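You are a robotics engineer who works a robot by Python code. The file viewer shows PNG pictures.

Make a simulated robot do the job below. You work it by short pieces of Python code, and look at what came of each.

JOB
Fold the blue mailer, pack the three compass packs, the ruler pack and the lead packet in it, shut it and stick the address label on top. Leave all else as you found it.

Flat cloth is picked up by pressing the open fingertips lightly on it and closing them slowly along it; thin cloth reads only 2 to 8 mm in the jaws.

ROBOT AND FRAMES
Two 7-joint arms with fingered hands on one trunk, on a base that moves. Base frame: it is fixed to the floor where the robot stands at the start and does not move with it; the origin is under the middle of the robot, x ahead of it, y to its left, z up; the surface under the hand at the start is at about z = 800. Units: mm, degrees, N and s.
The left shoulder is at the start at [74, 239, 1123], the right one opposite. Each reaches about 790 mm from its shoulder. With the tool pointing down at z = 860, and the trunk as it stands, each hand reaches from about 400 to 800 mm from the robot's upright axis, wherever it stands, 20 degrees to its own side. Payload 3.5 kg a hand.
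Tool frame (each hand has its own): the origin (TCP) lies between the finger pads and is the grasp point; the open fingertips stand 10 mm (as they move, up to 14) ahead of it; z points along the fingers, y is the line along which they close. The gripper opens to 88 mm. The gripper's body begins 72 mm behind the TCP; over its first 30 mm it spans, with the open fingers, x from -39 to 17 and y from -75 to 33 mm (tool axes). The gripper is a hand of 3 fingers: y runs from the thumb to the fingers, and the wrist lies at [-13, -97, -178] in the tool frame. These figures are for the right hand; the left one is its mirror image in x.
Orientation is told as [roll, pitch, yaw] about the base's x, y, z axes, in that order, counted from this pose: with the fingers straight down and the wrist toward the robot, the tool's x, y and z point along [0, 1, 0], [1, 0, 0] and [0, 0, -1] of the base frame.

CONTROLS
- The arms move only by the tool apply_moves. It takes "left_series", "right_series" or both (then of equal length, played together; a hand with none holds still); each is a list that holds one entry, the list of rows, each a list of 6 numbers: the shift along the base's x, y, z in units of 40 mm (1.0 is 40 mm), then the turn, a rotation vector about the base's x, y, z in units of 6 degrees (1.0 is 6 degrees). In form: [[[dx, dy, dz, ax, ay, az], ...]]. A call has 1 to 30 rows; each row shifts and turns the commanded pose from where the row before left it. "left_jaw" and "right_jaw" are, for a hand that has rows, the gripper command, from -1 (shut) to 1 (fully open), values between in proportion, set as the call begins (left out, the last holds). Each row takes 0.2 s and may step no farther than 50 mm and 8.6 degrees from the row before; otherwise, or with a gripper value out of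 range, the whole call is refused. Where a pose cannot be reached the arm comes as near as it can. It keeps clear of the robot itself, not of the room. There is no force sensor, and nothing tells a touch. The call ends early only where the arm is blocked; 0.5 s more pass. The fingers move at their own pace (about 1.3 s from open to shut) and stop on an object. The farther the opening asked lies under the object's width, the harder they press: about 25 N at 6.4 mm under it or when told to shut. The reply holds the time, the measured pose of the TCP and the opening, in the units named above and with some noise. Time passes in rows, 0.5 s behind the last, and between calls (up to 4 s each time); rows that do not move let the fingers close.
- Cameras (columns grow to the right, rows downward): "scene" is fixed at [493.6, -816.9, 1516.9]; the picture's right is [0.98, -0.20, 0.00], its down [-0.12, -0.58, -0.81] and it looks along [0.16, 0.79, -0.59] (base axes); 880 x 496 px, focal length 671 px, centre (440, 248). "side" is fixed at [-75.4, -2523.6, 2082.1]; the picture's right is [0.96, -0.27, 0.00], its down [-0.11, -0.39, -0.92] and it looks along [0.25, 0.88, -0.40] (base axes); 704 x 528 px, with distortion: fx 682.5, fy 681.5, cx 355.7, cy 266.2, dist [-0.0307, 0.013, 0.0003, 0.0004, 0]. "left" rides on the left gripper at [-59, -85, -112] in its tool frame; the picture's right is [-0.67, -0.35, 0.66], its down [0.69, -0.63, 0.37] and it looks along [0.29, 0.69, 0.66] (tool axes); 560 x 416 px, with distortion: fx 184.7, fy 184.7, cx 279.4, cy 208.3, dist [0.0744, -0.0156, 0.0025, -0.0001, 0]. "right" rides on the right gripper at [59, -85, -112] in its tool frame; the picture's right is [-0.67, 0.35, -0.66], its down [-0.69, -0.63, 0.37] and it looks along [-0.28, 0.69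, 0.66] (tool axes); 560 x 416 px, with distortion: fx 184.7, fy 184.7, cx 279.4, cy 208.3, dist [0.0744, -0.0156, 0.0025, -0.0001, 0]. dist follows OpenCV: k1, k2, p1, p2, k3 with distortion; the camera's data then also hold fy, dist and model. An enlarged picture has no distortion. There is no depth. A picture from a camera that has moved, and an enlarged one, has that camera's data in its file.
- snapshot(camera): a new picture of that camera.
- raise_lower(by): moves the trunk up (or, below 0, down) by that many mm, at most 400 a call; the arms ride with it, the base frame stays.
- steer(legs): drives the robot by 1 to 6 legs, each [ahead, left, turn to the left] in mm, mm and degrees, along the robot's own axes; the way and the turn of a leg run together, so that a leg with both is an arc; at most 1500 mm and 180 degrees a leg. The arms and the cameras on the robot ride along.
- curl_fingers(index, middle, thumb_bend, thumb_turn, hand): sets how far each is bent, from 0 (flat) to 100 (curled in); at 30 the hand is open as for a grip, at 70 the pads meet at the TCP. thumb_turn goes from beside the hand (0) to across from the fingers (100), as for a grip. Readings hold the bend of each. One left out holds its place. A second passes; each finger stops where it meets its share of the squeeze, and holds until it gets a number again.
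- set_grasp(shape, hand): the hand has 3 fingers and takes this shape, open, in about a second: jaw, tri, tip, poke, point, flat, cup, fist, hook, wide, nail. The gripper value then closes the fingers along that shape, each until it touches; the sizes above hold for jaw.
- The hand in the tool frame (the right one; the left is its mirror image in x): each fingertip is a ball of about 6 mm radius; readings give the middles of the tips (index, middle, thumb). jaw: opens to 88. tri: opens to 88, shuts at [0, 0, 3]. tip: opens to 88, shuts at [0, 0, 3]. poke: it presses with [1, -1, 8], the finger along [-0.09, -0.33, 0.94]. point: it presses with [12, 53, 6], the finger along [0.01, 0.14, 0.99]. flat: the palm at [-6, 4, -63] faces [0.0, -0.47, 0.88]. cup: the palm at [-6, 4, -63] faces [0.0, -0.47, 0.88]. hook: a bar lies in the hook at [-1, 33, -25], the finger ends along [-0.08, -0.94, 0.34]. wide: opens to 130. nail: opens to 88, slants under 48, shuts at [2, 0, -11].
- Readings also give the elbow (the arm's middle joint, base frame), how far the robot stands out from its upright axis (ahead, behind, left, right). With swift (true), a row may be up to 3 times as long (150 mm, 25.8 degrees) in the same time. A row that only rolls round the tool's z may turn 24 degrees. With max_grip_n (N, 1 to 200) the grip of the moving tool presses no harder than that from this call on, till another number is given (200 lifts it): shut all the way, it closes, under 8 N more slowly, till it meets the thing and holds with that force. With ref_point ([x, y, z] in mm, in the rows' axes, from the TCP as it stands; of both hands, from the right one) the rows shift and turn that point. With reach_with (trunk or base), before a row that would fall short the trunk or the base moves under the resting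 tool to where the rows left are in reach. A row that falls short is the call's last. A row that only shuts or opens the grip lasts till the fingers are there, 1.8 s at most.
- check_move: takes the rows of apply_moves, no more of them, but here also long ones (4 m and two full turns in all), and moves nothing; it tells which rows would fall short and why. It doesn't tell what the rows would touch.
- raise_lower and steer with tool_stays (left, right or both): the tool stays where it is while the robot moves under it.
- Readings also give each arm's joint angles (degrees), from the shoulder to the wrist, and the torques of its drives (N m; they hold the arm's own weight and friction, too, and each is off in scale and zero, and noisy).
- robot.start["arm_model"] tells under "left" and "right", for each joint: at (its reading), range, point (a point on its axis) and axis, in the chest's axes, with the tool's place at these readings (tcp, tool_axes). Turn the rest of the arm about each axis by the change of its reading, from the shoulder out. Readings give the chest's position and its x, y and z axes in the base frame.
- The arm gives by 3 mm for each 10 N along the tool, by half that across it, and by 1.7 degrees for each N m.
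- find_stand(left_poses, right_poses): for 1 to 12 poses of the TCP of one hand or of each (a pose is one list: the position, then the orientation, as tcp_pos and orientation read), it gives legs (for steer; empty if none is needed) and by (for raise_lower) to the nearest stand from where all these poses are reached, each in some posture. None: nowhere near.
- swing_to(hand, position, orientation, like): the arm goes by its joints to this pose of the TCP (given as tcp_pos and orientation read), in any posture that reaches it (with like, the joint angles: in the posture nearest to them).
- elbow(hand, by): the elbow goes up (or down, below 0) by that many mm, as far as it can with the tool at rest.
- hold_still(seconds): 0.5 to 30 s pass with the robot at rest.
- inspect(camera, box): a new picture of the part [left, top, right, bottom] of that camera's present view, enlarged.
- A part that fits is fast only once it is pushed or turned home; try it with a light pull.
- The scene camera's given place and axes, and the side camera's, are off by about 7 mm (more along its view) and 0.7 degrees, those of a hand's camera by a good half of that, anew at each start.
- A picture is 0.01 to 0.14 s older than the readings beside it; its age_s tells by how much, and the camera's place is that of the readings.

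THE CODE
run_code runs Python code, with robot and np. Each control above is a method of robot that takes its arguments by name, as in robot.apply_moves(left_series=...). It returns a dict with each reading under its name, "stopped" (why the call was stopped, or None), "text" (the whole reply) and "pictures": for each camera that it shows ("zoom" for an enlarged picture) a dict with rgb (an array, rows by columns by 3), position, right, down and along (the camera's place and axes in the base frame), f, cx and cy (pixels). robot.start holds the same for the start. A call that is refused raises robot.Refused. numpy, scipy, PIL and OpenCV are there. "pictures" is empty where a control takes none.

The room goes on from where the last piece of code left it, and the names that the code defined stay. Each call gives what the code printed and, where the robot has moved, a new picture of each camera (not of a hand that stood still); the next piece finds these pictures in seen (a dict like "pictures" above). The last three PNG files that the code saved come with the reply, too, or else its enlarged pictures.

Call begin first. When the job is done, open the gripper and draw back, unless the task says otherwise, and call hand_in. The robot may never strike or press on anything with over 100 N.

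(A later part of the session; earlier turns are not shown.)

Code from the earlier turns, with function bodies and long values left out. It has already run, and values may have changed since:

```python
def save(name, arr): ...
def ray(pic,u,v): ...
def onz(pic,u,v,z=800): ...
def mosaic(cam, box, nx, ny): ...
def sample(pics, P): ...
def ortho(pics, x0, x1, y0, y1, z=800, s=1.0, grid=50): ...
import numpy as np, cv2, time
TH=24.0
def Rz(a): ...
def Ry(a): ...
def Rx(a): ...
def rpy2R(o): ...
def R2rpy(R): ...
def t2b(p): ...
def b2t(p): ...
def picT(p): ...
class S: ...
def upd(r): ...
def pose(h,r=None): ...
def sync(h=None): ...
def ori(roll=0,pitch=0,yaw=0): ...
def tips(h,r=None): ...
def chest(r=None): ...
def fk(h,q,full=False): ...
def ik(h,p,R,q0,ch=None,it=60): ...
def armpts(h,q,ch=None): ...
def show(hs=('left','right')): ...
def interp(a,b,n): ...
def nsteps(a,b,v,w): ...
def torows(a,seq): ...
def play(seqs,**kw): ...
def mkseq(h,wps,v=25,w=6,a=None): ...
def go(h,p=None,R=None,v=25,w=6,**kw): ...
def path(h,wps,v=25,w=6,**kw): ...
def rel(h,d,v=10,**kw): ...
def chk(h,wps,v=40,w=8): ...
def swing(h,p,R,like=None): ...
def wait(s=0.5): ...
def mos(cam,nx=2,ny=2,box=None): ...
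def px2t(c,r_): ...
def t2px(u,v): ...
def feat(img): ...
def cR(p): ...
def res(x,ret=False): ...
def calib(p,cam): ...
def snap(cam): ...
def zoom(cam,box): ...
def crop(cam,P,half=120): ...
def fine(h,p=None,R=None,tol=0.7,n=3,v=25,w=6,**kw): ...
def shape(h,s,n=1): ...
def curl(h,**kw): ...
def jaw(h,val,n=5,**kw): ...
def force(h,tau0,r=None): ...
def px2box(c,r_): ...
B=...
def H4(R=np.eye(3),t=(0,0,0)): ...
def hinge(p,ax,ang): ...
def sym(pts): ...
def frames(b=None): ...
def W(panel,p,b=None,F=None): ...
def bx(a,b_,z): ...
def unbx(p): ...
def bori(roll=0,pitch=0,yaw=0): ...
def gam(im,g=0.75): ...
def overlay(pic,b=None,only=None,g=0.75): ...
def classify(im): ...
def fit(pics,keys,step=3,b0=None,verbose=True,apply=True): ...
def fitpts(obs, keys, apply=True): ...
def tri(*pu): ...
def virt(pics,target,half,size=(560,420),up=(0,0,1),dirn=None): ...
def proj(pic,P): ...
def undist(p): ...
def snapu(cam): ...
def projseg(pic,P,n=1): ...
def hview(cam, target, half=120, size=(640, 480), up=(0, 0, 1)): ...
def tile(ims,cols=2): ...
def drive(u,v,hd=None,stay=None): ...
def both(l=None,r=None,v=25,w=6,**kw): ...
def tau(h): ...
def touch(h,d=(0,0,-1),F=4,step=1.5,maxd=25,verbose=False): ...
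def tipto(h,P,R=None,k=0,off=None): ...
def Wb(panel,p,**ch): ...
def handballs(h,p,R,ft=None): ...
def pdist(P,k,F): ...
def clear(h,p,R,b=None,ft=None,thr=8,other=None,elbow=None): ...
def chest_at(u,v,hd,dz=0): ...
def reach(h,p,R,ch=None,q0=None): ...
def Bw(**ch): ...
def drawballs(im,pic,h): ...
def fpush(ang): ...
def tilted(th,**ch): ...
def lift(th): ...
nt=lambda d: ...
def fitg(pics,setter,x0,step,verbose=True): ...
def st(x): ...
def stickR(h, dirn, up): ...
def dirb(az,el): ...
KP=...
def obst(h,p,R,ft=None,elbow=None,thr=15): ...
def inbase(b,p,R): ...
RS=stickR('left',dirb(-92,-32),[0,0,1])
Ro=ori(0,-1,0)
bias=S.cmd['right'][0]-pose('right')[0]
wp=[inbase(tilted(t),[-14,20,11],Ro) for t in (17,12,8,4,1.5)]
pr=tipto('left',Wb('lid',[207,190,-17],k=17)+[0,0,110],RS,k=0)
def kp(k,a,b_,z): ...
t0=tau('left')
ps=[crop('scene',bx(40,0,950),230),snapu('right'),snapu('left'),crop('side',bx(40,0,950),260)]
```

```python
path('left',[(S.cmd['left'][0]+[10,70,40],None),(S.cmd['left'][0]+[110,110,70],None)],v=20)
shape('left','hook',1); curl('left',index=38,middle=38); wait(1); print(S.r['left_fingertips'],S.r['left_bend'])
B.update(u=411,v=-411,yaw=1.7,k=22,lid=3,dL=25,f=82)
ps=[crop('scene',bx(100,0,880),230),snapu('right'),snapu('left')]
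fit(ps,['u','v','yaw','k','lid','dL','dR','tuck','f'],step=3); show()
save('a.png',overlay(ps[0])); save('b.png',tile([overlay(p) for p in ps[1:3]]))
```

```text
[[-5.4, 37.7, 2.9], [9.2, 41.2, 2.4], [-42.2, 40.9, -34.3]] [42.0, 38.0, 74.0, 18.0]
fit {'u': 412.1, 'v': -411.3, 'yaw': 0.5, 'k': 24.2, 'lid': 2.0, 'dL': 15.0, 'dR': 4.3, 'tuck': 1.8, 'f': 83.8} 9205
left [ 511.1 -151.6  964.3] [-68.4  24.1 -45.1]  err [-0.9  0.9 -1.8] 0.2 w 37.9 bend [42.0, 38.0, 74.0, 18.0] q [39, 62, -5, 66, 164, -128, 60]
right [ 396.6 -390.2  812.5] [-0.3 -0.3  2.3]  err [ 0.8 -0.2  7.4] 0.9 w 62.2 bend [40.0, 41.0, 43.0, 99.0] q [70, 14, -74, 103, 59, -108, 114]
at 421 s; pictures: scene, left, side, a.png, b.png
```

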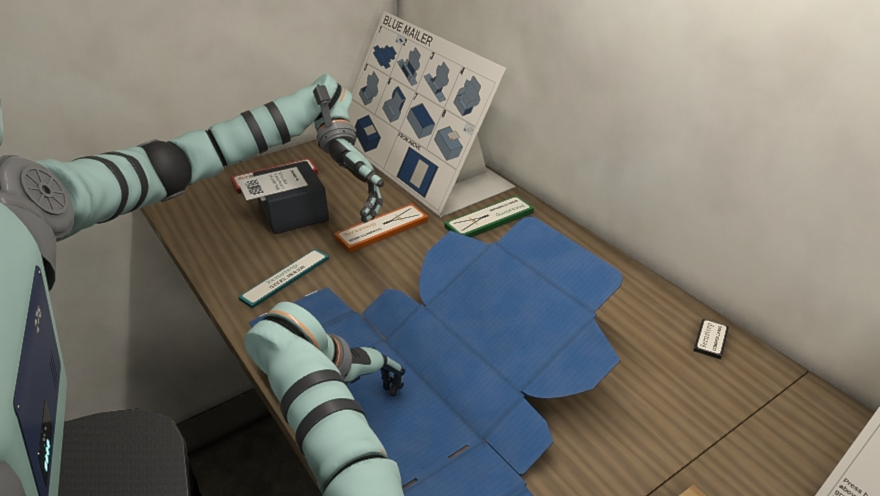

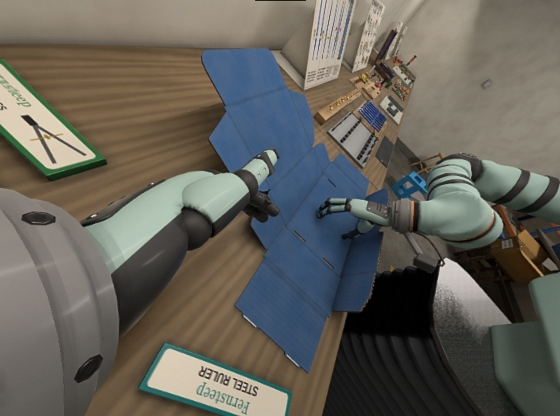

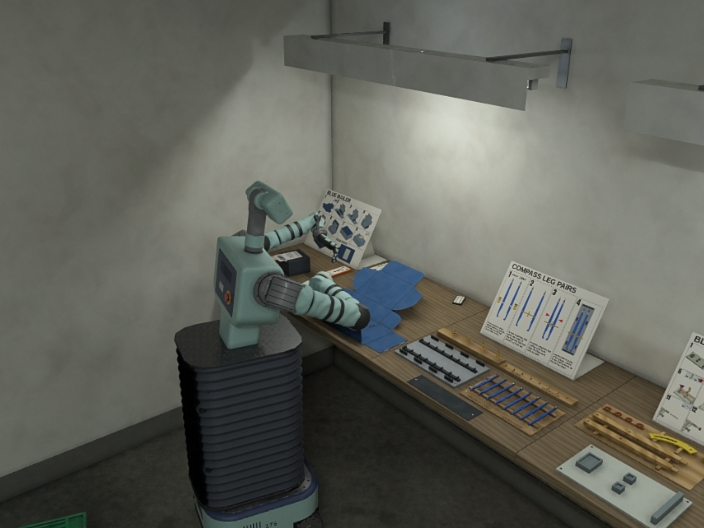

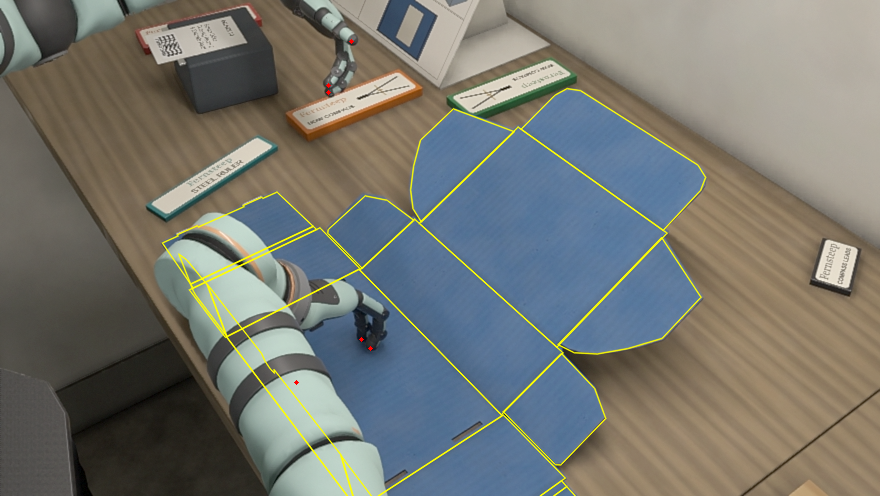

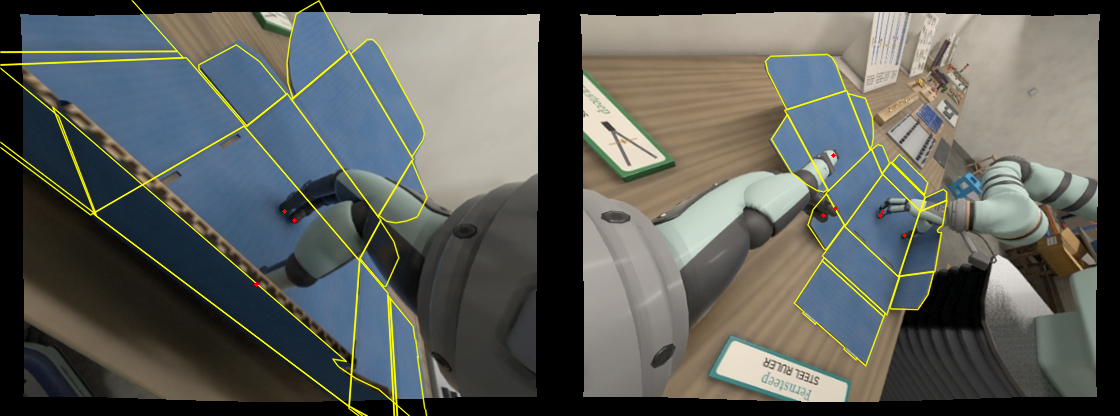

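```python
curl('left',index=35,middle=35); wait(0.5); print(S.r['left_fingertips'])
def RK(psi,el=-28,az=-92):
    return stickR('left',dirb(az,el),Rz(B['yaw'])@np.array([np.sin(np.radians(psi)),0,np.cos(np.radians(psi))]))
def kp(k,a,b_,z,psi,el=-28,az=-92):
    off=np.mean(np.array(S.r['left_fingertips'])[:2],0)
    return tipto('left',Wb('lid' if a>154 else 'k',[a,b_,z],k=k),RK(psi,el,az),off=off)
KP=[(24,225,200,-26,60,-22),(24,225,140,-26,60,-22),(24,225,85,-22,60,-22),(30,225,82,-10,58,-22),(45,220,80,-9,45,-24),(60,212,80,-8,30,-26),(75,200,80,-8,15,-28),(88,185,80,-8,2,-28),(92,140,80,-8,0,-28),(105,138,80,-8,-8,-28),(120,138,80,-8,-15,-28)]
q0=S.r['left_joint angles']
for x in KP:
    pr=kp(*x); q,e,el=reach('left',*pr,q0=q0); q0=q
    print(x,q,e,clear('left',*pr,Bw(k=x[0]),other=pose('right')+(None,),thr=8),obst('left',*pr,elbow=el))
```

```text
[[-4.8, 44.4, 3.4], [9.0, 44.1, 3.5], [-42.2, 40.9, -34.3]]
(24, 225, 200, -26, 60, -22) [61, 42, -6, 6, 162, -138, 91] 40.7 {} {'wrist-disp': 2, 'arm-disp': 9, 'ring-orange': 8, 'wrist-orange': 6, 'arm-orange': 13}
(24, 225, 140, -26, 60, -22) [63, 37, -13, 6, 162, -129, 86] 27.3 {} {'wrist-orange': 2, 'arm-orange': 9}
(24, 225, 85, -22, 60, -22) [66, 33, -20, 6, 162, -121, 82] 16.0 {} {'wrist-orange': 13}
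(30, 225, 82, -10, 58, -22) [68, 34, -17, 4, 162, -124, 83] 2.2 {'idxT-lid': 3, 'midT-lid': 2, 'thb-dL': 0} {}
(45, 220, 80, -9, 45, -24) [72, 34, -14, 4, 160, -133, 79] 24.1 {'idxT-lid': 2, 'midT-lid': 0, 'thb-dL': 2} {}
(60, 212, 80, -8, 30, -26) [74, 34, -9, 4, 157, -143, 73] 48.2 {'idxT-lid': 1, 'midT-lid': -1} {}
(75, 200, 80, -8, 15, -28) [75, 33, -5, 4, 154, -152, 65] 72.6 {'idxT-lid': 1, 'midT-lid': 0} {}
(88, 185, 80, -8, 2, -28) [75, 31, -3, 4, 152, -155, 53] 89.9 {'idxT-lid': 1, 'midT-lid': 0} {}
(92, 140, 80, -8, 0, -28) [70, 30, -2, 4, 144, -147, 39] 82.2 {'idxT-k': 1, 'midT-k': 0, 'idxT-lid': 4} {}
(105, 138, 80, -8, -8, -28) [70, 29, 0, 4, 141, -148, 32] 92.5 {'idxT-k': 1, 'midT-k': 0, 'idxT-lid': 6} {}
(120, 138, 80, -8, -15, -28) [69, 28, 1, 4, 139, -149, 25] 103.7 {'idxT-k': 2, 'midT-k': -1, 'idxT-lid': 6} {}
at 423 s; pictures: scene, side
```

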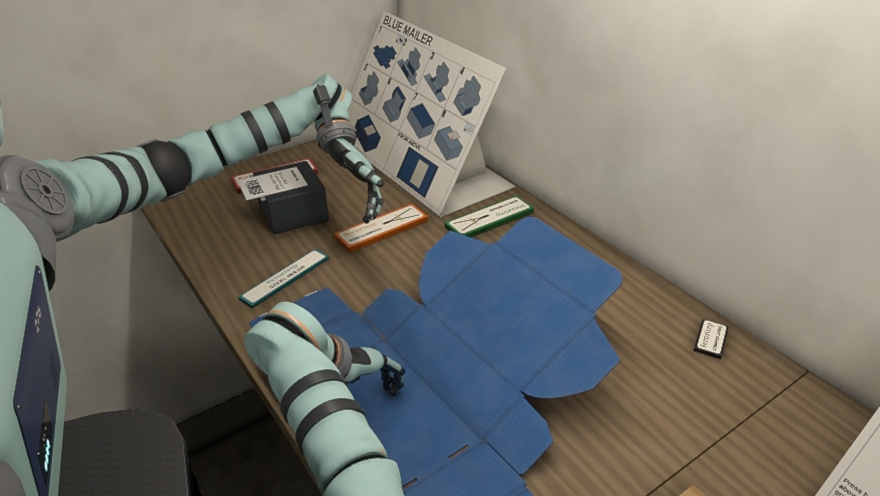

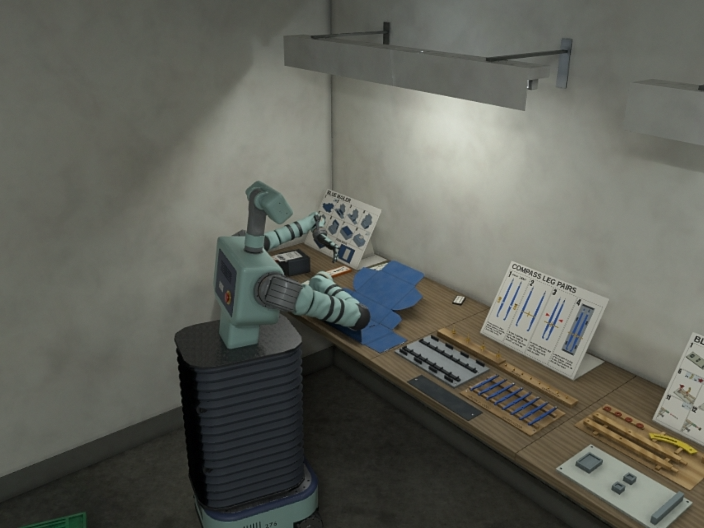

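```python
KP=[(24,212,195,-34,40,-28,-86),(24,212,140,-36,40,-28,-86),(24,212,92,-36,40,-28,-86),(26,212,85,-22,40,-28,-87),(36,212,82,-11,40,-27,-90),(48,212,80,-9,38,-26,-92),(60,210,80,-8,30,-26,-92),(75,200,80,-8,15,-28,-92),(88,185,80,-8,2,-28,-92),(92,140,80,-8,0,-28,-92),(105,138,80,-8,-8,-28,-92),(120,138,80,-8,-15,-28,-92)]
ch=chest_at(0,-385,-17)
print(reach('right',*pose('right'),ch))
for x in KP:
    pr=kp(*x); q,e,el=reach('left',*pr,ch,q0=[40,50,-10,70,145,-120,60])
    print(x,q,e,clear('left',*pr,Bw(k=max(x[0],24)),other=pose('right')+(None,),thr=8),obst('left',*pr,elbow=el,thr=25))
```

```text
([69, 13, -76, 108, 59, -113, 119], 0.0, array([ 262.6, -690.4,  972.1]))
(24, 212, 195, -34, 40, -28, -86) [41, 49, -10, 39, 159, -117, 73] 0.1 {'mid-table': 3} {'wrist-disp': 7, 'arm-disp': 14, 'ring-orange': 14, 'wrist-orange': 20}
(24, 212, 140, -36, 40, -28, -86) [40, 45, -9, 48, 152, -107, 74] 0.2 {'mid-table': 1} {'ring-orange': 24, 'wrist-orange': 17, 'arm-orange': 24}
(24, 212, 92, -36, 40, -28, -86) [40, 41, -10, 53, 145, -101, 75] 0.2 {'mid-table': 1} {'wrist-orange': 23}
(26, 212, 85, -22, 40, -28, -87) [39, 42, -10, 58, 146, -99, 78] 0.1 {'thb-dL': -6, 'palm-dL': 5} {}
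(36, 212, 82, -11, 40, -27, -90) [38, 45, -11, 65, 150, -100, 82] 0.1 {'idxT-lid': 3, 'midT-lid': 4, 'thb-dL': -8, 'palm-dL': 3} {}
(48, 212, 80, -9, 38, -26, -92) [36, 48, -10, 72, 152, -100, 84] 0.1 {'idxT-lid': 2, 'midT-lid': 1, 'thb-dL': 1} {}
(60, 210, 80, -8, 30, -26, -92) [33, 49, -8, 80, 150, -100, 81] 0.0 {'idxT-lid': 1, 'midT-lid': -1} {}
(75, 200, 80, -8, 15, -28, -92) [30, 49, -4, 90, 146, -102, 74] 0.0 {'idxT-lid': 1, 'midT-lid': 0} {}
(88, 185, 80, -8, 2, -28, -92) [26, 47, -1, 97, 142, -104, 65] 0.1 {'idxT-lid': 1, 'midT-lid': 0} {}
(92, 140, 80, -8, 0, -28, -92) [23, 43, -2, 94, 138, -105, 58] 0.1 {'idxT-k': 1, 'midT-k': 0, 'idxT-lid': 4} {}
(105, 138, 80, -8, -8, -28, -92) [21, 42, 0, 98, 136, -107, 52] 0.2 {'idxT-k': 1, 'midT-k': 0, 'idxT-lid': 6} {}
(120, 138, 80, -8, -15, -28, -92) [19, 41, 1, 102, 133, -108, 48] 0.0 {'idxT-k': 2, 'midT-k': -1, 'idxT-lid': 6} {}
at 423 s; pictures: none, as the robot has not moved
```

```python
cR0=S.cmd['right']
r=upd(robot.steer(legs=[[33,9,-1.8]],tool_stays='right')); x,y,h=r['robot x, y, heading']; print(b2t([x,y,0]),h-TH); sync('left'); show()
KP=[(24,218,186,-33,40,-29,-86),(24,215,140,-32,40,-28,-86),(24,214,98,-31,40,-27,-86),(26,214,96,-22,40,-26,-87),(36,214,92,-11,40,-25,-90),(48,214,82,-9,38,-25,-92),(60,210,80,-8,30,-26,-92),(75,200,80,-8,15,-28,-92),(88,185,80,-8,2,-28,-92),(92,140,80,-8,0,-28,-92),(105,138,80,-8,-8,-28,-92),(120,138,80,-8,-15,-28,-92)]
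p0,R_=kp(*KP[0])
print(chk('left',[(p0+[0,0,90],R_)]+[kp(*x) for x in KP]))
go('left',p0+[0,0,90],R_,v=20)
go('left',p0+[0,0,25],R_,v=15); print(b2t(S.r['left_elbow']),obst('left',p0,R_,elbow=b2t(S.r['left_elbow'])-[0,0,20],thr=25))
show()
a=crop('scene',[570,-80,870],150); b=crop('side',[570,-80,870],200)
```

```text
[  -1.6 -385.     0. ] -16.6
left [ 551.2 -170.7  964.2] [-68.4  24.  -46.9]  err [0. 0. 0.] 0.0 w 38.0 bend [35.0, 35.0, 74.0, 20.0] q [39, 62, -5, 66, 164, -128, 60]
right [ 396.3 -390.1  812.6] [-0.3 -0.4  2.1]  err [ 0.5 -0.1  7.5] 1.1 w 62.0 bend [41.0, 41.0, 43.0, 99.0] q [69, 13, -75, 108, 59, -114, 119]
every row is in reach
left fingertips at the last pose, as now bent (base frame): [[559.0, -116.0, 866.0], [559.0, -108.0, 854.0], [571.0, -107.0, 917.0]]
[352.6 -33.  963.3] {'wrist-disp': 20, 'ring-orange': 20}
left [ 610.  -200.1  891.9] [-103.1   48.9  -40.4]  err [-0.7  2.2  1.2] 0.2 w 38.0 bend [35.0, 35.0, 74.0, 20.0] q [40, 47, 2, 47, 152, -120, 84]
right [ 397.1 -389.5  812.1] [-0.3 -0.5  2.2]  err [1.3 0.5 7. ] 1.1 w 64.8 bend [40.0, 40.0, 41.0, 99.0] q [69, 13, -75, 108, 60, -114, 120]
at 428 s; pictures: scene, left, side, 576_zoom.png, 577_zoom.png
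```

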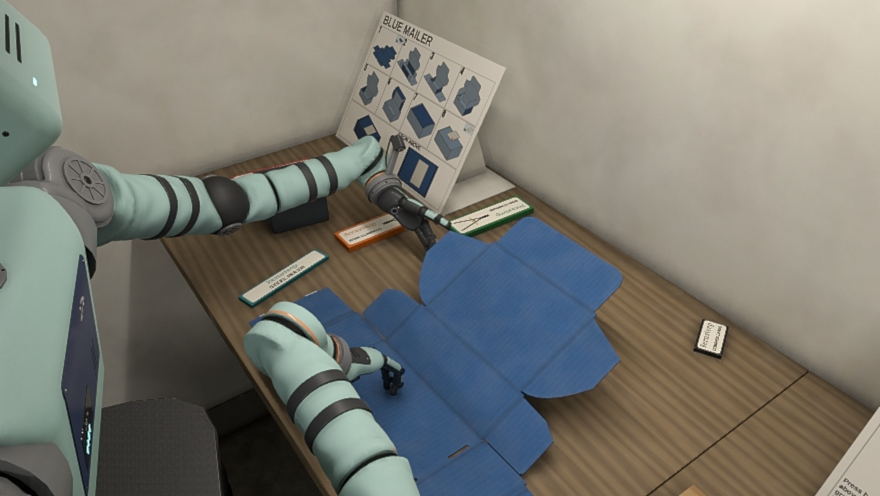

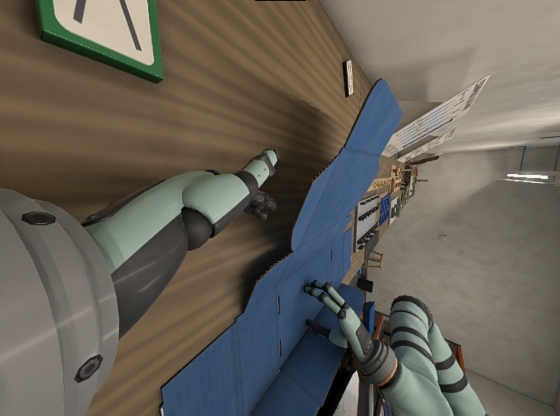

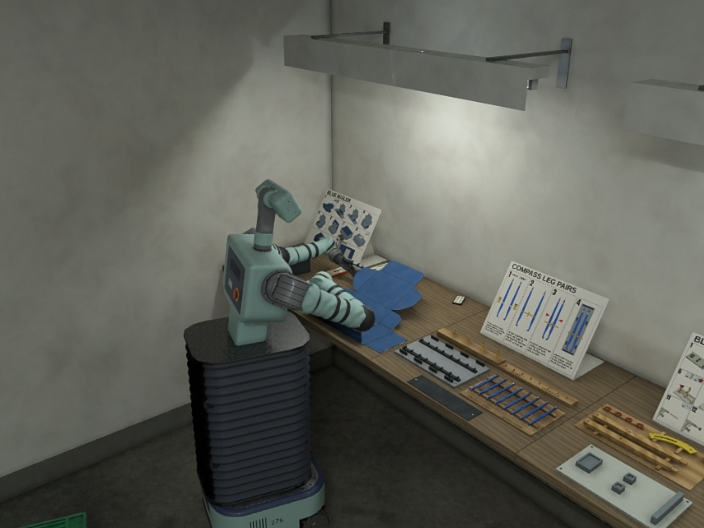

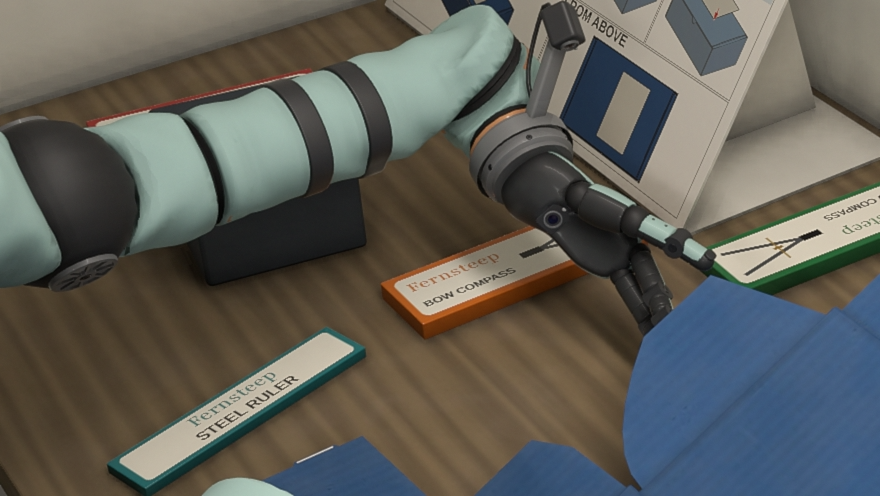

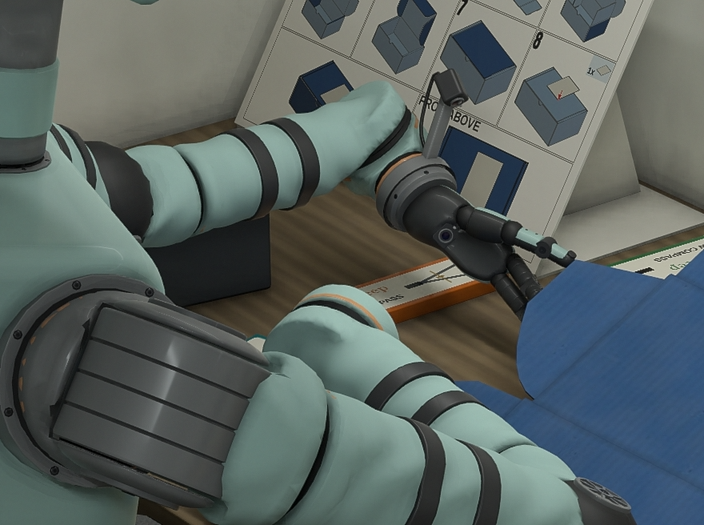

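```python
go('left',*kp(*KP[0]),v=10); t0=tau('left')
for x in KP[1:8]:
    go('left',*kp(*x),v=8,w=3); f=force('left',t0); print(x,f,S.r['left_fingertips'][:2])
    if np.linalg.norm(f)>9: break
Bk=Bw(k=x[0]-5,lid=10)
ps=[crop('scene',bx(80,0,920),230),snapu('right'),snapu('left')]
b=fit(ps,['u','v','yaw','k','lid','dL'],step=3,b0=Bk,apply=False); show()
save('a.png',overlay(ps[0],b)); save('b.png',tile([overlay(p,b) for p in ps[1:]]))
```

```text
(24, 215, 140, -32, 40, -28, -86) [ 0.1  1.5 -0.3] [[-4.8, 44.4, 3.4], [9.0, 44.1, 3.5]]
(24, 214, 98, -31, 40, -27, -86) [0.7 2.9 0.4] [[-4.8, 44.4, 3.4], [9.0, 44.1, 3.5]]
(26, 214, 96, -22, 40, -26, -87) [ 0.8  0.2 -0.6] [[-4.8, 44.4, 3.4], [9.0, 44.1, 3.5]]
(36, 214, 92, -11, 40, -25, -90) [ 0.8 -0.7 -1.2] [[-4.8, 44.4, 3.4], [9.0, 44.1, 3.5]]
(48, 214, 82, -9, 38, -25, -92) [ 0.5  1.1 -1.1] [[-5.4, 43.8, 2.7], [9.2, 45.4, 2.9]]
(60, 210, 80, -8, 30, -26, -92) [ 1.4 -0.8 -0.7] [[-4.3, 45.1, 2.3], [9.7, 44.6, 3.6]]
(75, 200, 80, -8, 15, -28, -92) [ 0.4 -0.4 -1.4] [[-5.9, 47.7, 1.8], [6.3, 45.9, 1.4]]
fit {'u': 409.1, 'v': -412.5, 'yaw': 2.1, 'k': 68.3, 'lid': 6.0, 'dL': 22.3} 14038
left [ 502.9 -300.6  947.7] [-83.1  31.6 -45.4]  err [0.7 1.7 1.9] 0.2 w 36.8 bend [33.0, 34.0, 74.0, 20.0] q [29, 43, 4, 91, 144, -111, 82]
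right [ 397.  -389.3  812. ] [-0.4 -0.5  2.2]  err [1.2 0.7 6.9] 1.1 w 64.9 bend [40.0, 40.0, 41.0, 99.0] q [69, 13, -75, 108, 59, -114, 120]
at 439 s; pictures: scene, left, side, a.png, b.png
```

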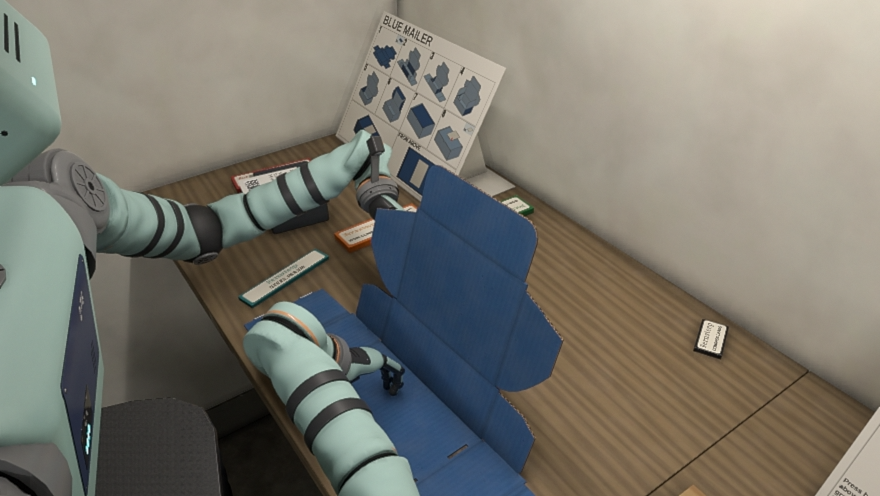

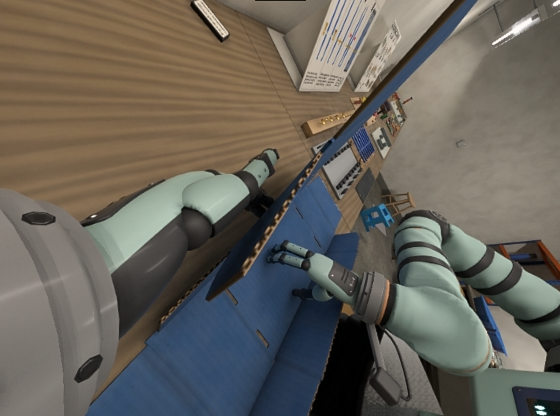

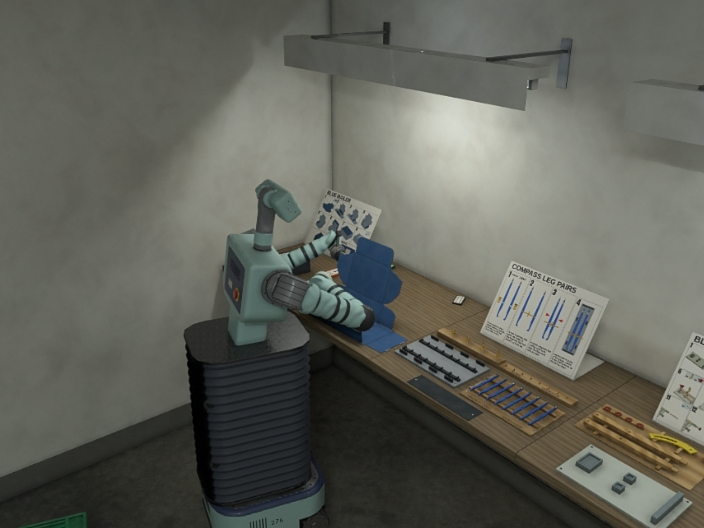

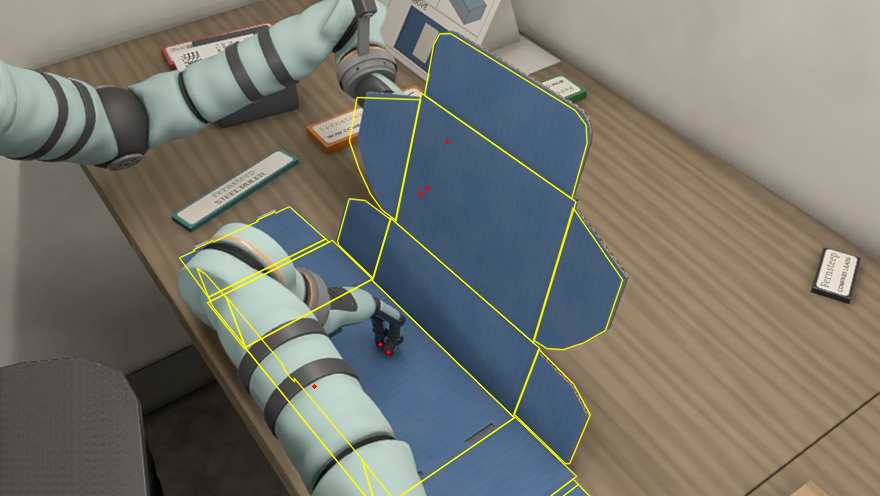

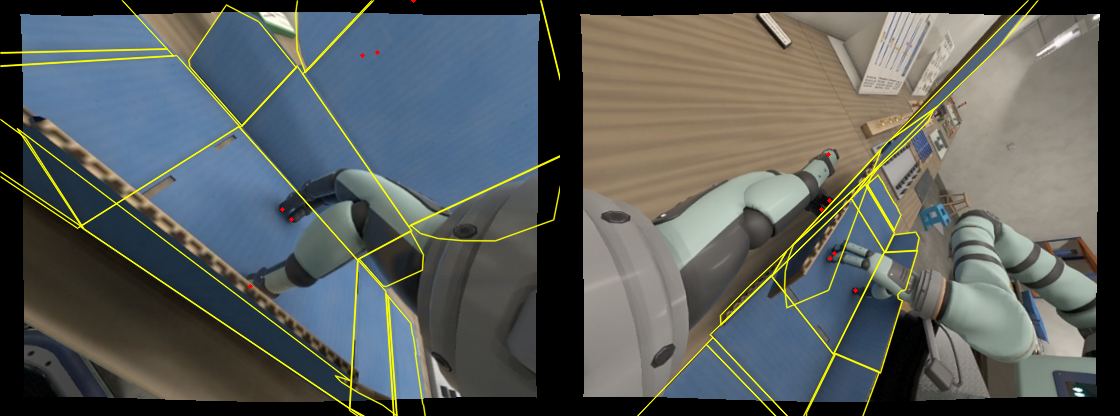

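```python
for x in [(84,188,80,-8,6,-28,-92),(86,160,80,-8,3,-28,-92),(88,140,80,-8,0,-28,-92),(96,140,80,-8,-4,-28,-92),(104,140,80,-8,-8,-28,-92),(110,140,80,-8,-11,-28,-92)]:
    go('left',*kp(*x),v=6,w=3); f=force('left',t0); print(x,f,S.r['left_fingertips'][:2])
    if np.linalg.norm(f)>11: break
Bk=Bw(k=x[0]-5,lid=2,dL=12)
ps=[crop('scene',bx(30,0,950),230),snapu('left'),crop('side',bx(40,0,950),220)]
b=fit(ps[:2],['u','v','yaw','k','lid','dL'],step=3,b0=Bk,apply=False); show()
save('a.png',tile([overlay(ps[0],b),overlay(ps[2],b)])); save('b.png',overlay(hview('left',bx(20,0,900),170),b))
print(nt(clear('right',*pose('right'),Bw(k=120,lid=2),thr=14,elbow=b2t(S.r['right_elbow']))))
```

```text
(84, 188, 80, -8, 6, -28, -92) [ 1.7 -0.2  0.7] [[-5.3, 44.3, 3.1], [9.2, 44.8, 2.6]]
(86, 160, 80, -8, 3, -28, -92) [ 0.9  0.5 -0.6] [[-5.2, 48.7, 3.0], [9.3, 40.6, 3.9]]
(88, 140, 80, -8, 0, -28, -92) [1.2 0.7 0.1] [[-6.8, 50.0, 1.8], [9.9, 44.8, 1.7]]
(96, 140, 80, -8, -4, -28, -92) [2.7 1.1 0.3] [[-8.6, 52.3, 0.7], [9.9, 44.8, 1.7]]
(104, 140, 80, -8, -8, -28, -92) [2.4 1.7 0.5] [[-9.1, 53.0, 1.0], [9.9, 44.8, 1.7]]
(110, 140, 80, -8, -11, -28, -92) [3.3 1.2 1. ] [[-8.2, 52.7, -0.1], [9.9, 44.8, 1.7]]
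fit {'u': 400.6, 'v': -405.1, 'yaw': 13.1, 'k': 102.7, 'lid': -35.6, 'dL': 1.0} 15108
left [ 444.3 -292.2  877.8] [-62.5  13.7 -51.2]  err [-0.5  1.   0.9] 0.3 w 34.4 bend [28.0, 35.0, 74.0, 20.0] q [20, 34, 8, 101, 135, -119, 58]
right [ 397.  -389.5  812.3] [-0.4 -0.5  2.2]  err [1.2 0.5 7.2] 1.1 w 65.1 bend [40.0, 40.0, 41.0, 99.0] q [69, 13, -75, 108, 59, -114, 120]
{'idx-base': 11, 'mid-base': 11, 'thb-base': 13, 'thb-f': 6, 'idx-k': 11, 'mid-k': 3, 'idx-lid': 12, 'mid-lid': 7, 'palm-lid': 10, 'ring-lid': 11, 'wrist-lid': 8, 'ring-tuck': 13, 'wrist-tuck': -1, 'arm-tuck': 9, 'idx-table': 14}
at 446 s; pictures: scene, left, side, a.png, b.png
```

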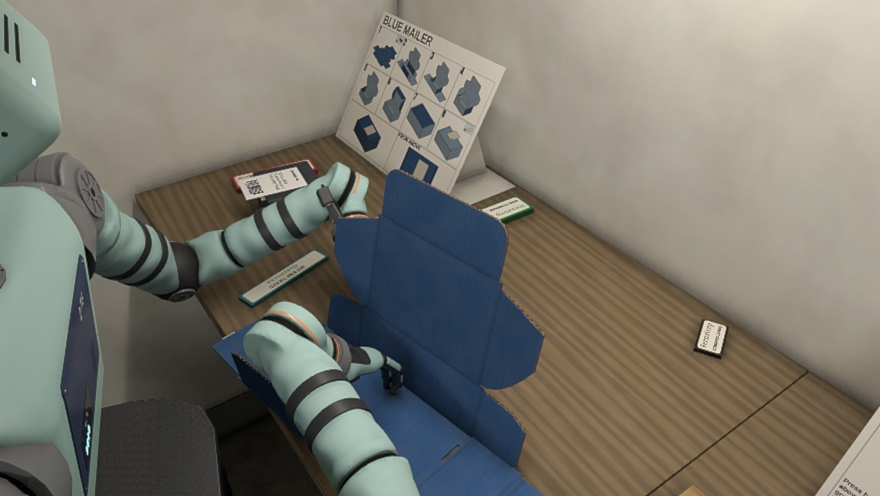

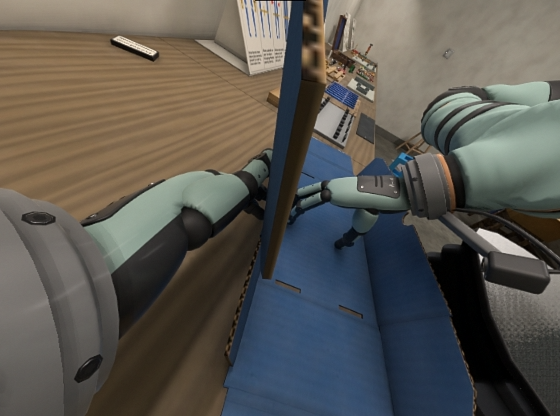

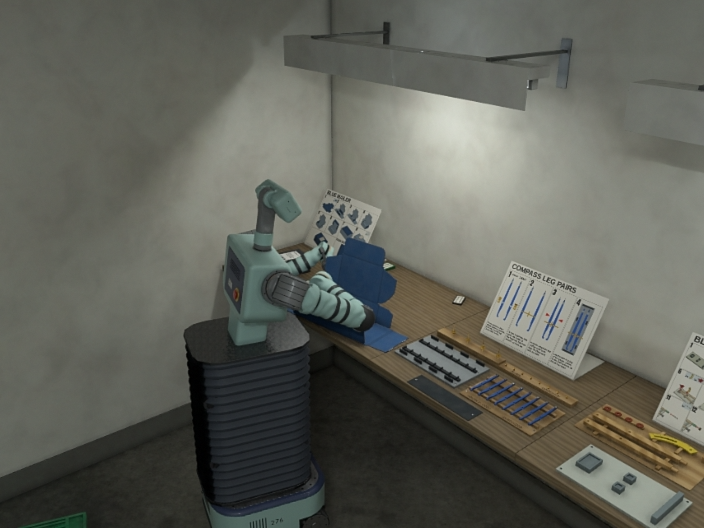

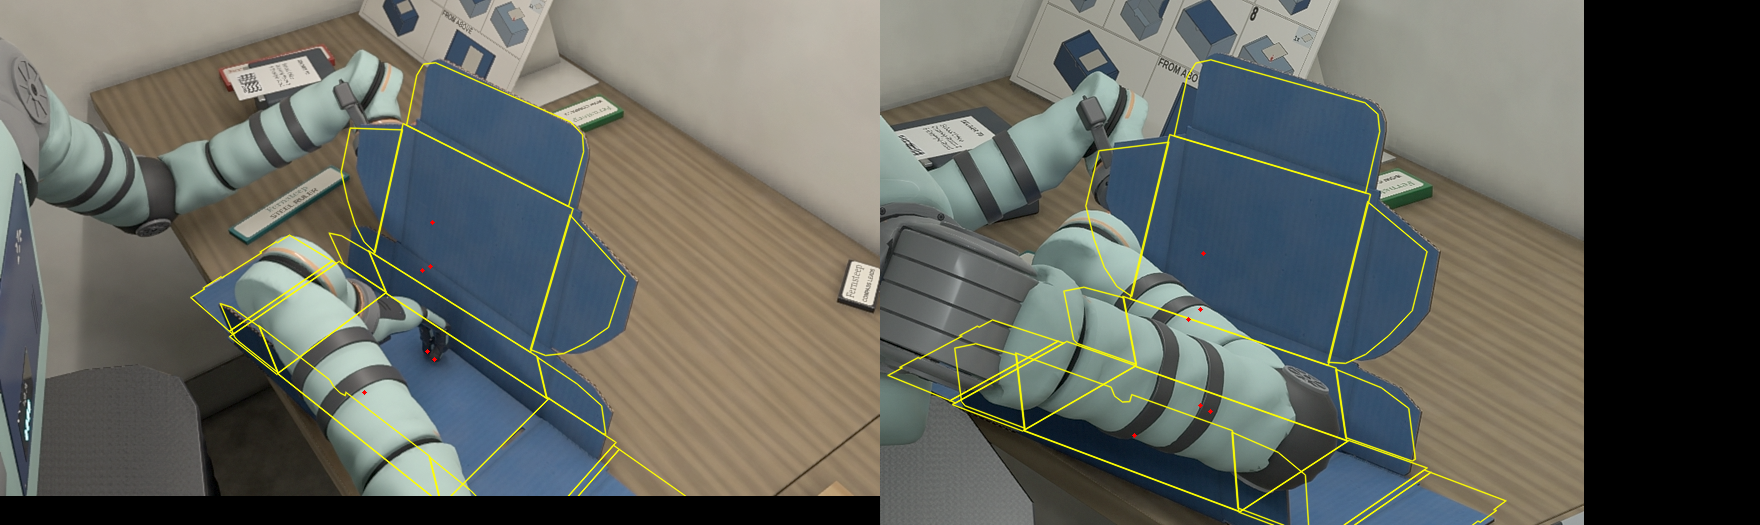

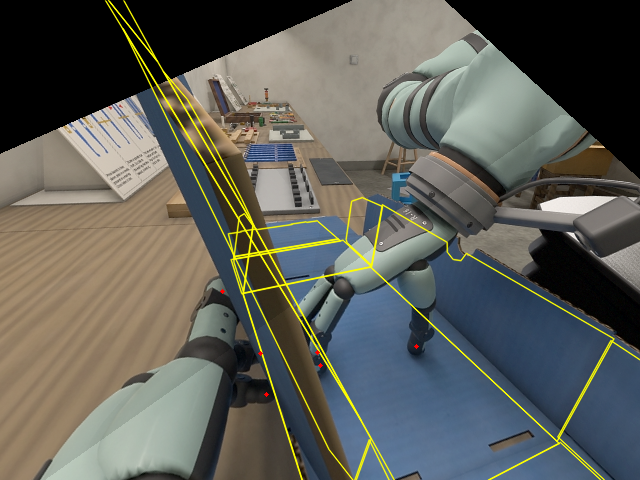

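```python
ps=[crop('scene',bx(0,0,930),250),snapu('left'),snapu('right')]
b=fit(ps,['u','v','yaw','k','lid','dL','f'],step=4,b0=Bw(u=388,v=-412,yaw=14,k=80,lid=0,dL=12,dR=0,tuck=0),apply=False)
save('a.png',overlay(ps[0],b)); save('b.png',tile([overlay(p,b) for p in ps[1:]]))
B.update(b); print([unbx(t) for t in tips('right')],[unbx(t) for t in tips('left')])
print(S.r['right_joint torques'])
```

```text
fit {'u': 388.8, 'v': -414.4, 'yaw': 9.6, 'k': 79.3, 'lid': -3.7, 'dL': 8.7, 'f': 86.5} 8020
[array([ 51.6,  22.9, 809.2]), array([ 49.6,   9.3, 809.5]), array([-27.6,  28.2, 810.2])] [array([ 97.7,  63.3, 872.4]), array([ 97.9,  76.8, 857.9]), array([111.7,  71.4, 918.9])]
[9.1, -1.34, 5.82, 1.3, -0.17, 0.13, -0.02]
at 446 s; pictures: a.png, b.png
```

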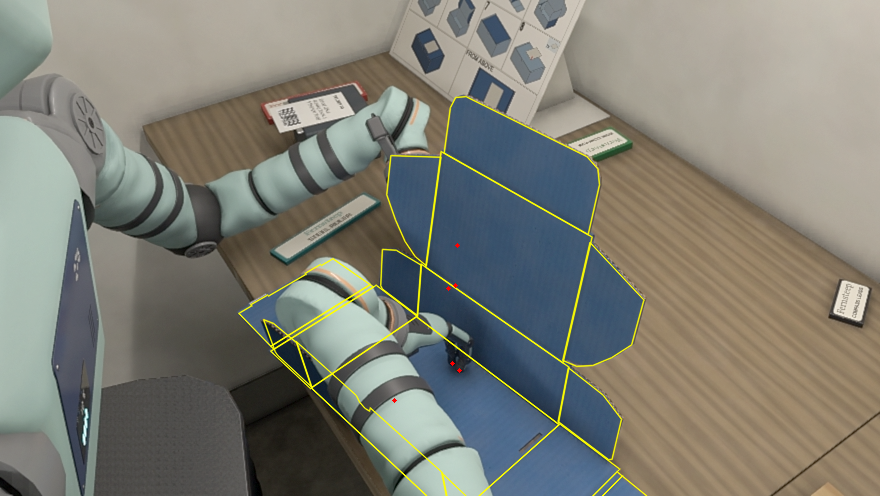

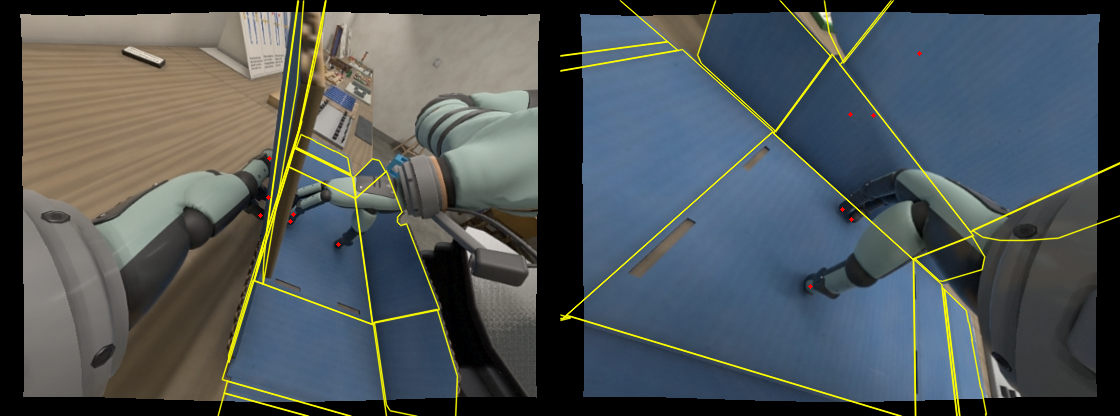

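```python
sync('right')
B.update(lid=0)
off=np.mean(np.array(S.r['left_fingertips'])[:2],0)
def kp(k,a,b_,z,psi,el=-28,az=-92):
    return tipto('left',Wb('k',[a,b_,z],k=k),RK(psi,el,az),off=[2,44.5,3.4])
path('left',[kp(76,140,74,-8,5,-28,-96),kp(65,140,74,-8,12,-28,-96),kp(52,140,74,-8,22,-26,-96)],v=4,w=2)
rel('right',[0,0,10]); sync('right')
ps=[crop('scene',bx(30,0,900),250),snapu('left'),snapu('right')]
fit(ps,['u','v','yaw','k','lid','dL','f'],step=2,b0=Bw(k=54))
fine('right',bx(-16,30,820),bori(0,-1,0),v=10); touch('right',F=17); print([unbx(t) for t in tips('right')],S.r['right_joint torques'])
save('a.png',overlay(ps[0])); show()
```

```text
fit {'u': 385.4, 'v': -416.1, 'yaw': 10.7, 'k': 48.9, 'lid': 0.5, 'dL': 12.9, 'f': 88.6} 6531
touch right went 15.0 at [ 364.  -390.4  812.2] F [ 2.4 -0.1 17.2]
[array([ 22.8,  33.8, 809.3]), array([ 23.1,  18.5, 810.1]), array([-56.4,  29.4, 808.9])] [5.64, -1.31, 0.59, 0.14, 1.56, 0.61, -0.03]
left [ 473.7 -294.9  875. ] [-90.3  34.9 -40.9]  err [1.5 0.5 0.9] 0.3 w 32.7 bend [29.0, 35.0, 74.0, 20.0] q [17, 34, 8, 94, 135, -106, 79]
right [ 364.  -390.4  812.2] [-0.  -0.8 10.3]  err [-1.1  0.7  5.6] 0.4 w 67.5 bend [40.0, 40.0, 39.0, 99.0] q [67, 16, -77, 115, 57, -111, 114]
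at 460 s; pictures: scene, right, left, side, a.png
```

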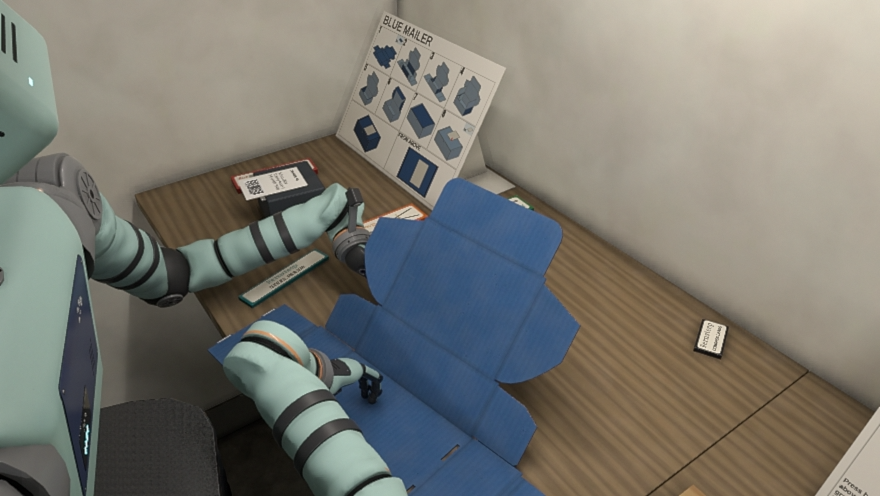

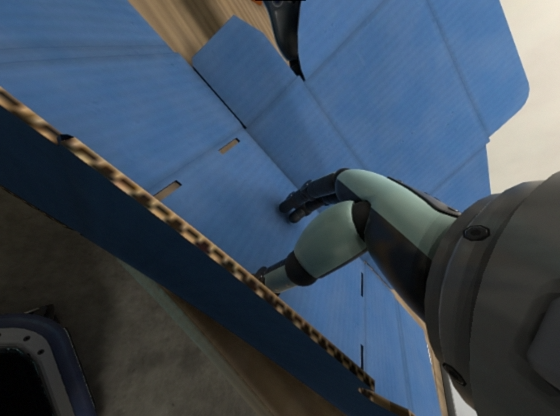

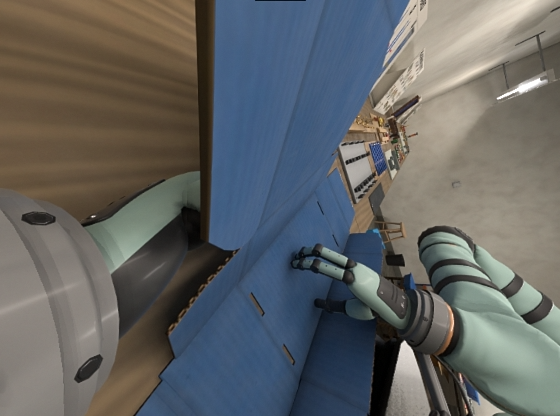

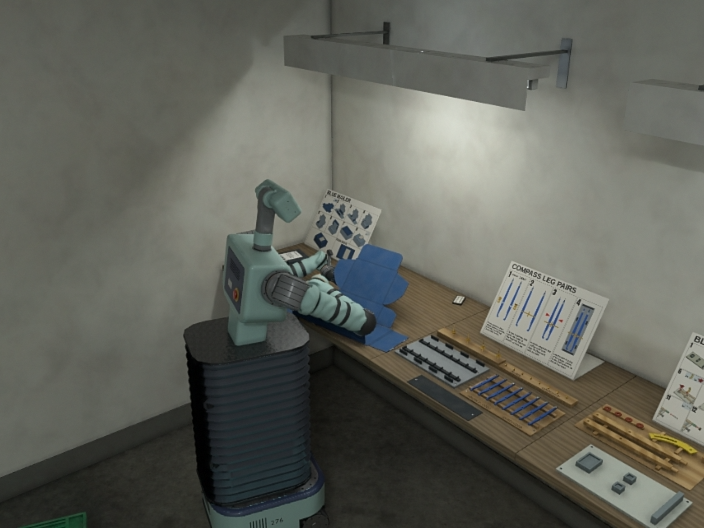

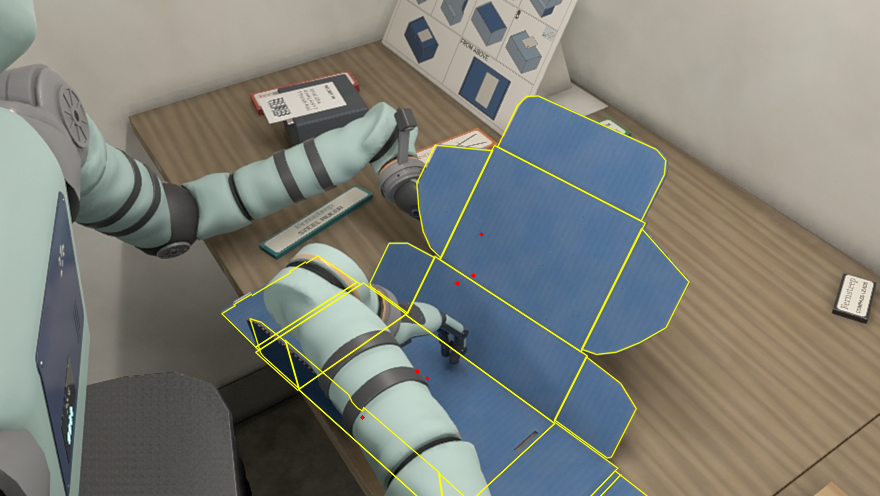

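```python
print(b2t(S.r['left_elbow']))
def kk(k): return kp(k,141,76,-8,np.clip((90-k)*0.5,-15,22),-28,-93)
for k in (60,70,80,90,100,106,112):
    go('left',*kk(k),v=6,w=3); f=force('left',t0); print(k,f,S.r['left_fingertips'][:2])
ps=[crop('scene',bx(0,0,930),250),snapu('left'),snapu('right')]
b=fit(ps,['u','v','yaw','k','lid'],step=2,b0=Bw(k=104),apply=False)
save('a.png',overlay(ps[0],b)); save('b.png',tile([overlay(p,b) for p in ps[1:]])); show(); print(b2t(S.r['left_elbow']))
```

```text
[247.2 -35.8 876.6]
60 [1.2 0.5 0.2] [[-10.7, 53.3, 0.4], [8.8, 44.6, 3.3]]
70 [ 2.2  0.9 -0.7] [[-10.7, 53.3, 0.4], [9.3, 45.0, 4.1]]
80 [ 3.   0.5 -1.5] [[-10.7, 53.3, 0.4], [9.8, 45.6, 2.1]]
90 [3.6 3.1 1.7] [[-10.7, 53.3, 0.4], [10.5, 46.9, 1.1]]
100 [3.8 2.1 1. ] [[-12.2, 52.9, 0.2], [7.1, 42.3, 5.0]]
106 [4.2 1.9 0.4] [[-12.2, 52.9, 0.2], [3.6, 42.0, 6.0]]
112 [4.9 3.6 0.4] [[-11.6, 52.7, -0.3], [7.8, 48.3, 2.9]]
fit {'u': 382.8, 'v': -414.0, 'yaw': 10.5, 'k': 106.3, 'lid': 1.2} 18900
left [ 401.8 -299.4  881.1] [-62.7  13.6 -42. ]  err [2.  0.9 2.6] 0.4 w 32.1 bend [29.0, 32.0, 74.0, 20.0] q [9, 30, 12, 117, 126, -110, 63]
right [ 364.4 -390.4  812.3] [-0.1 -0.9 10.3]  err [-0.6  0.7  5.7] 0.4 w 67.0 bend [40.0, 40.0, 39.0, 99.0] q [67, 16, -77, 116, 57, -112, 115]
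[201.6 -33.9 861. ]
at 467 s; pictures: scene, left, side, a.png, b.png
```

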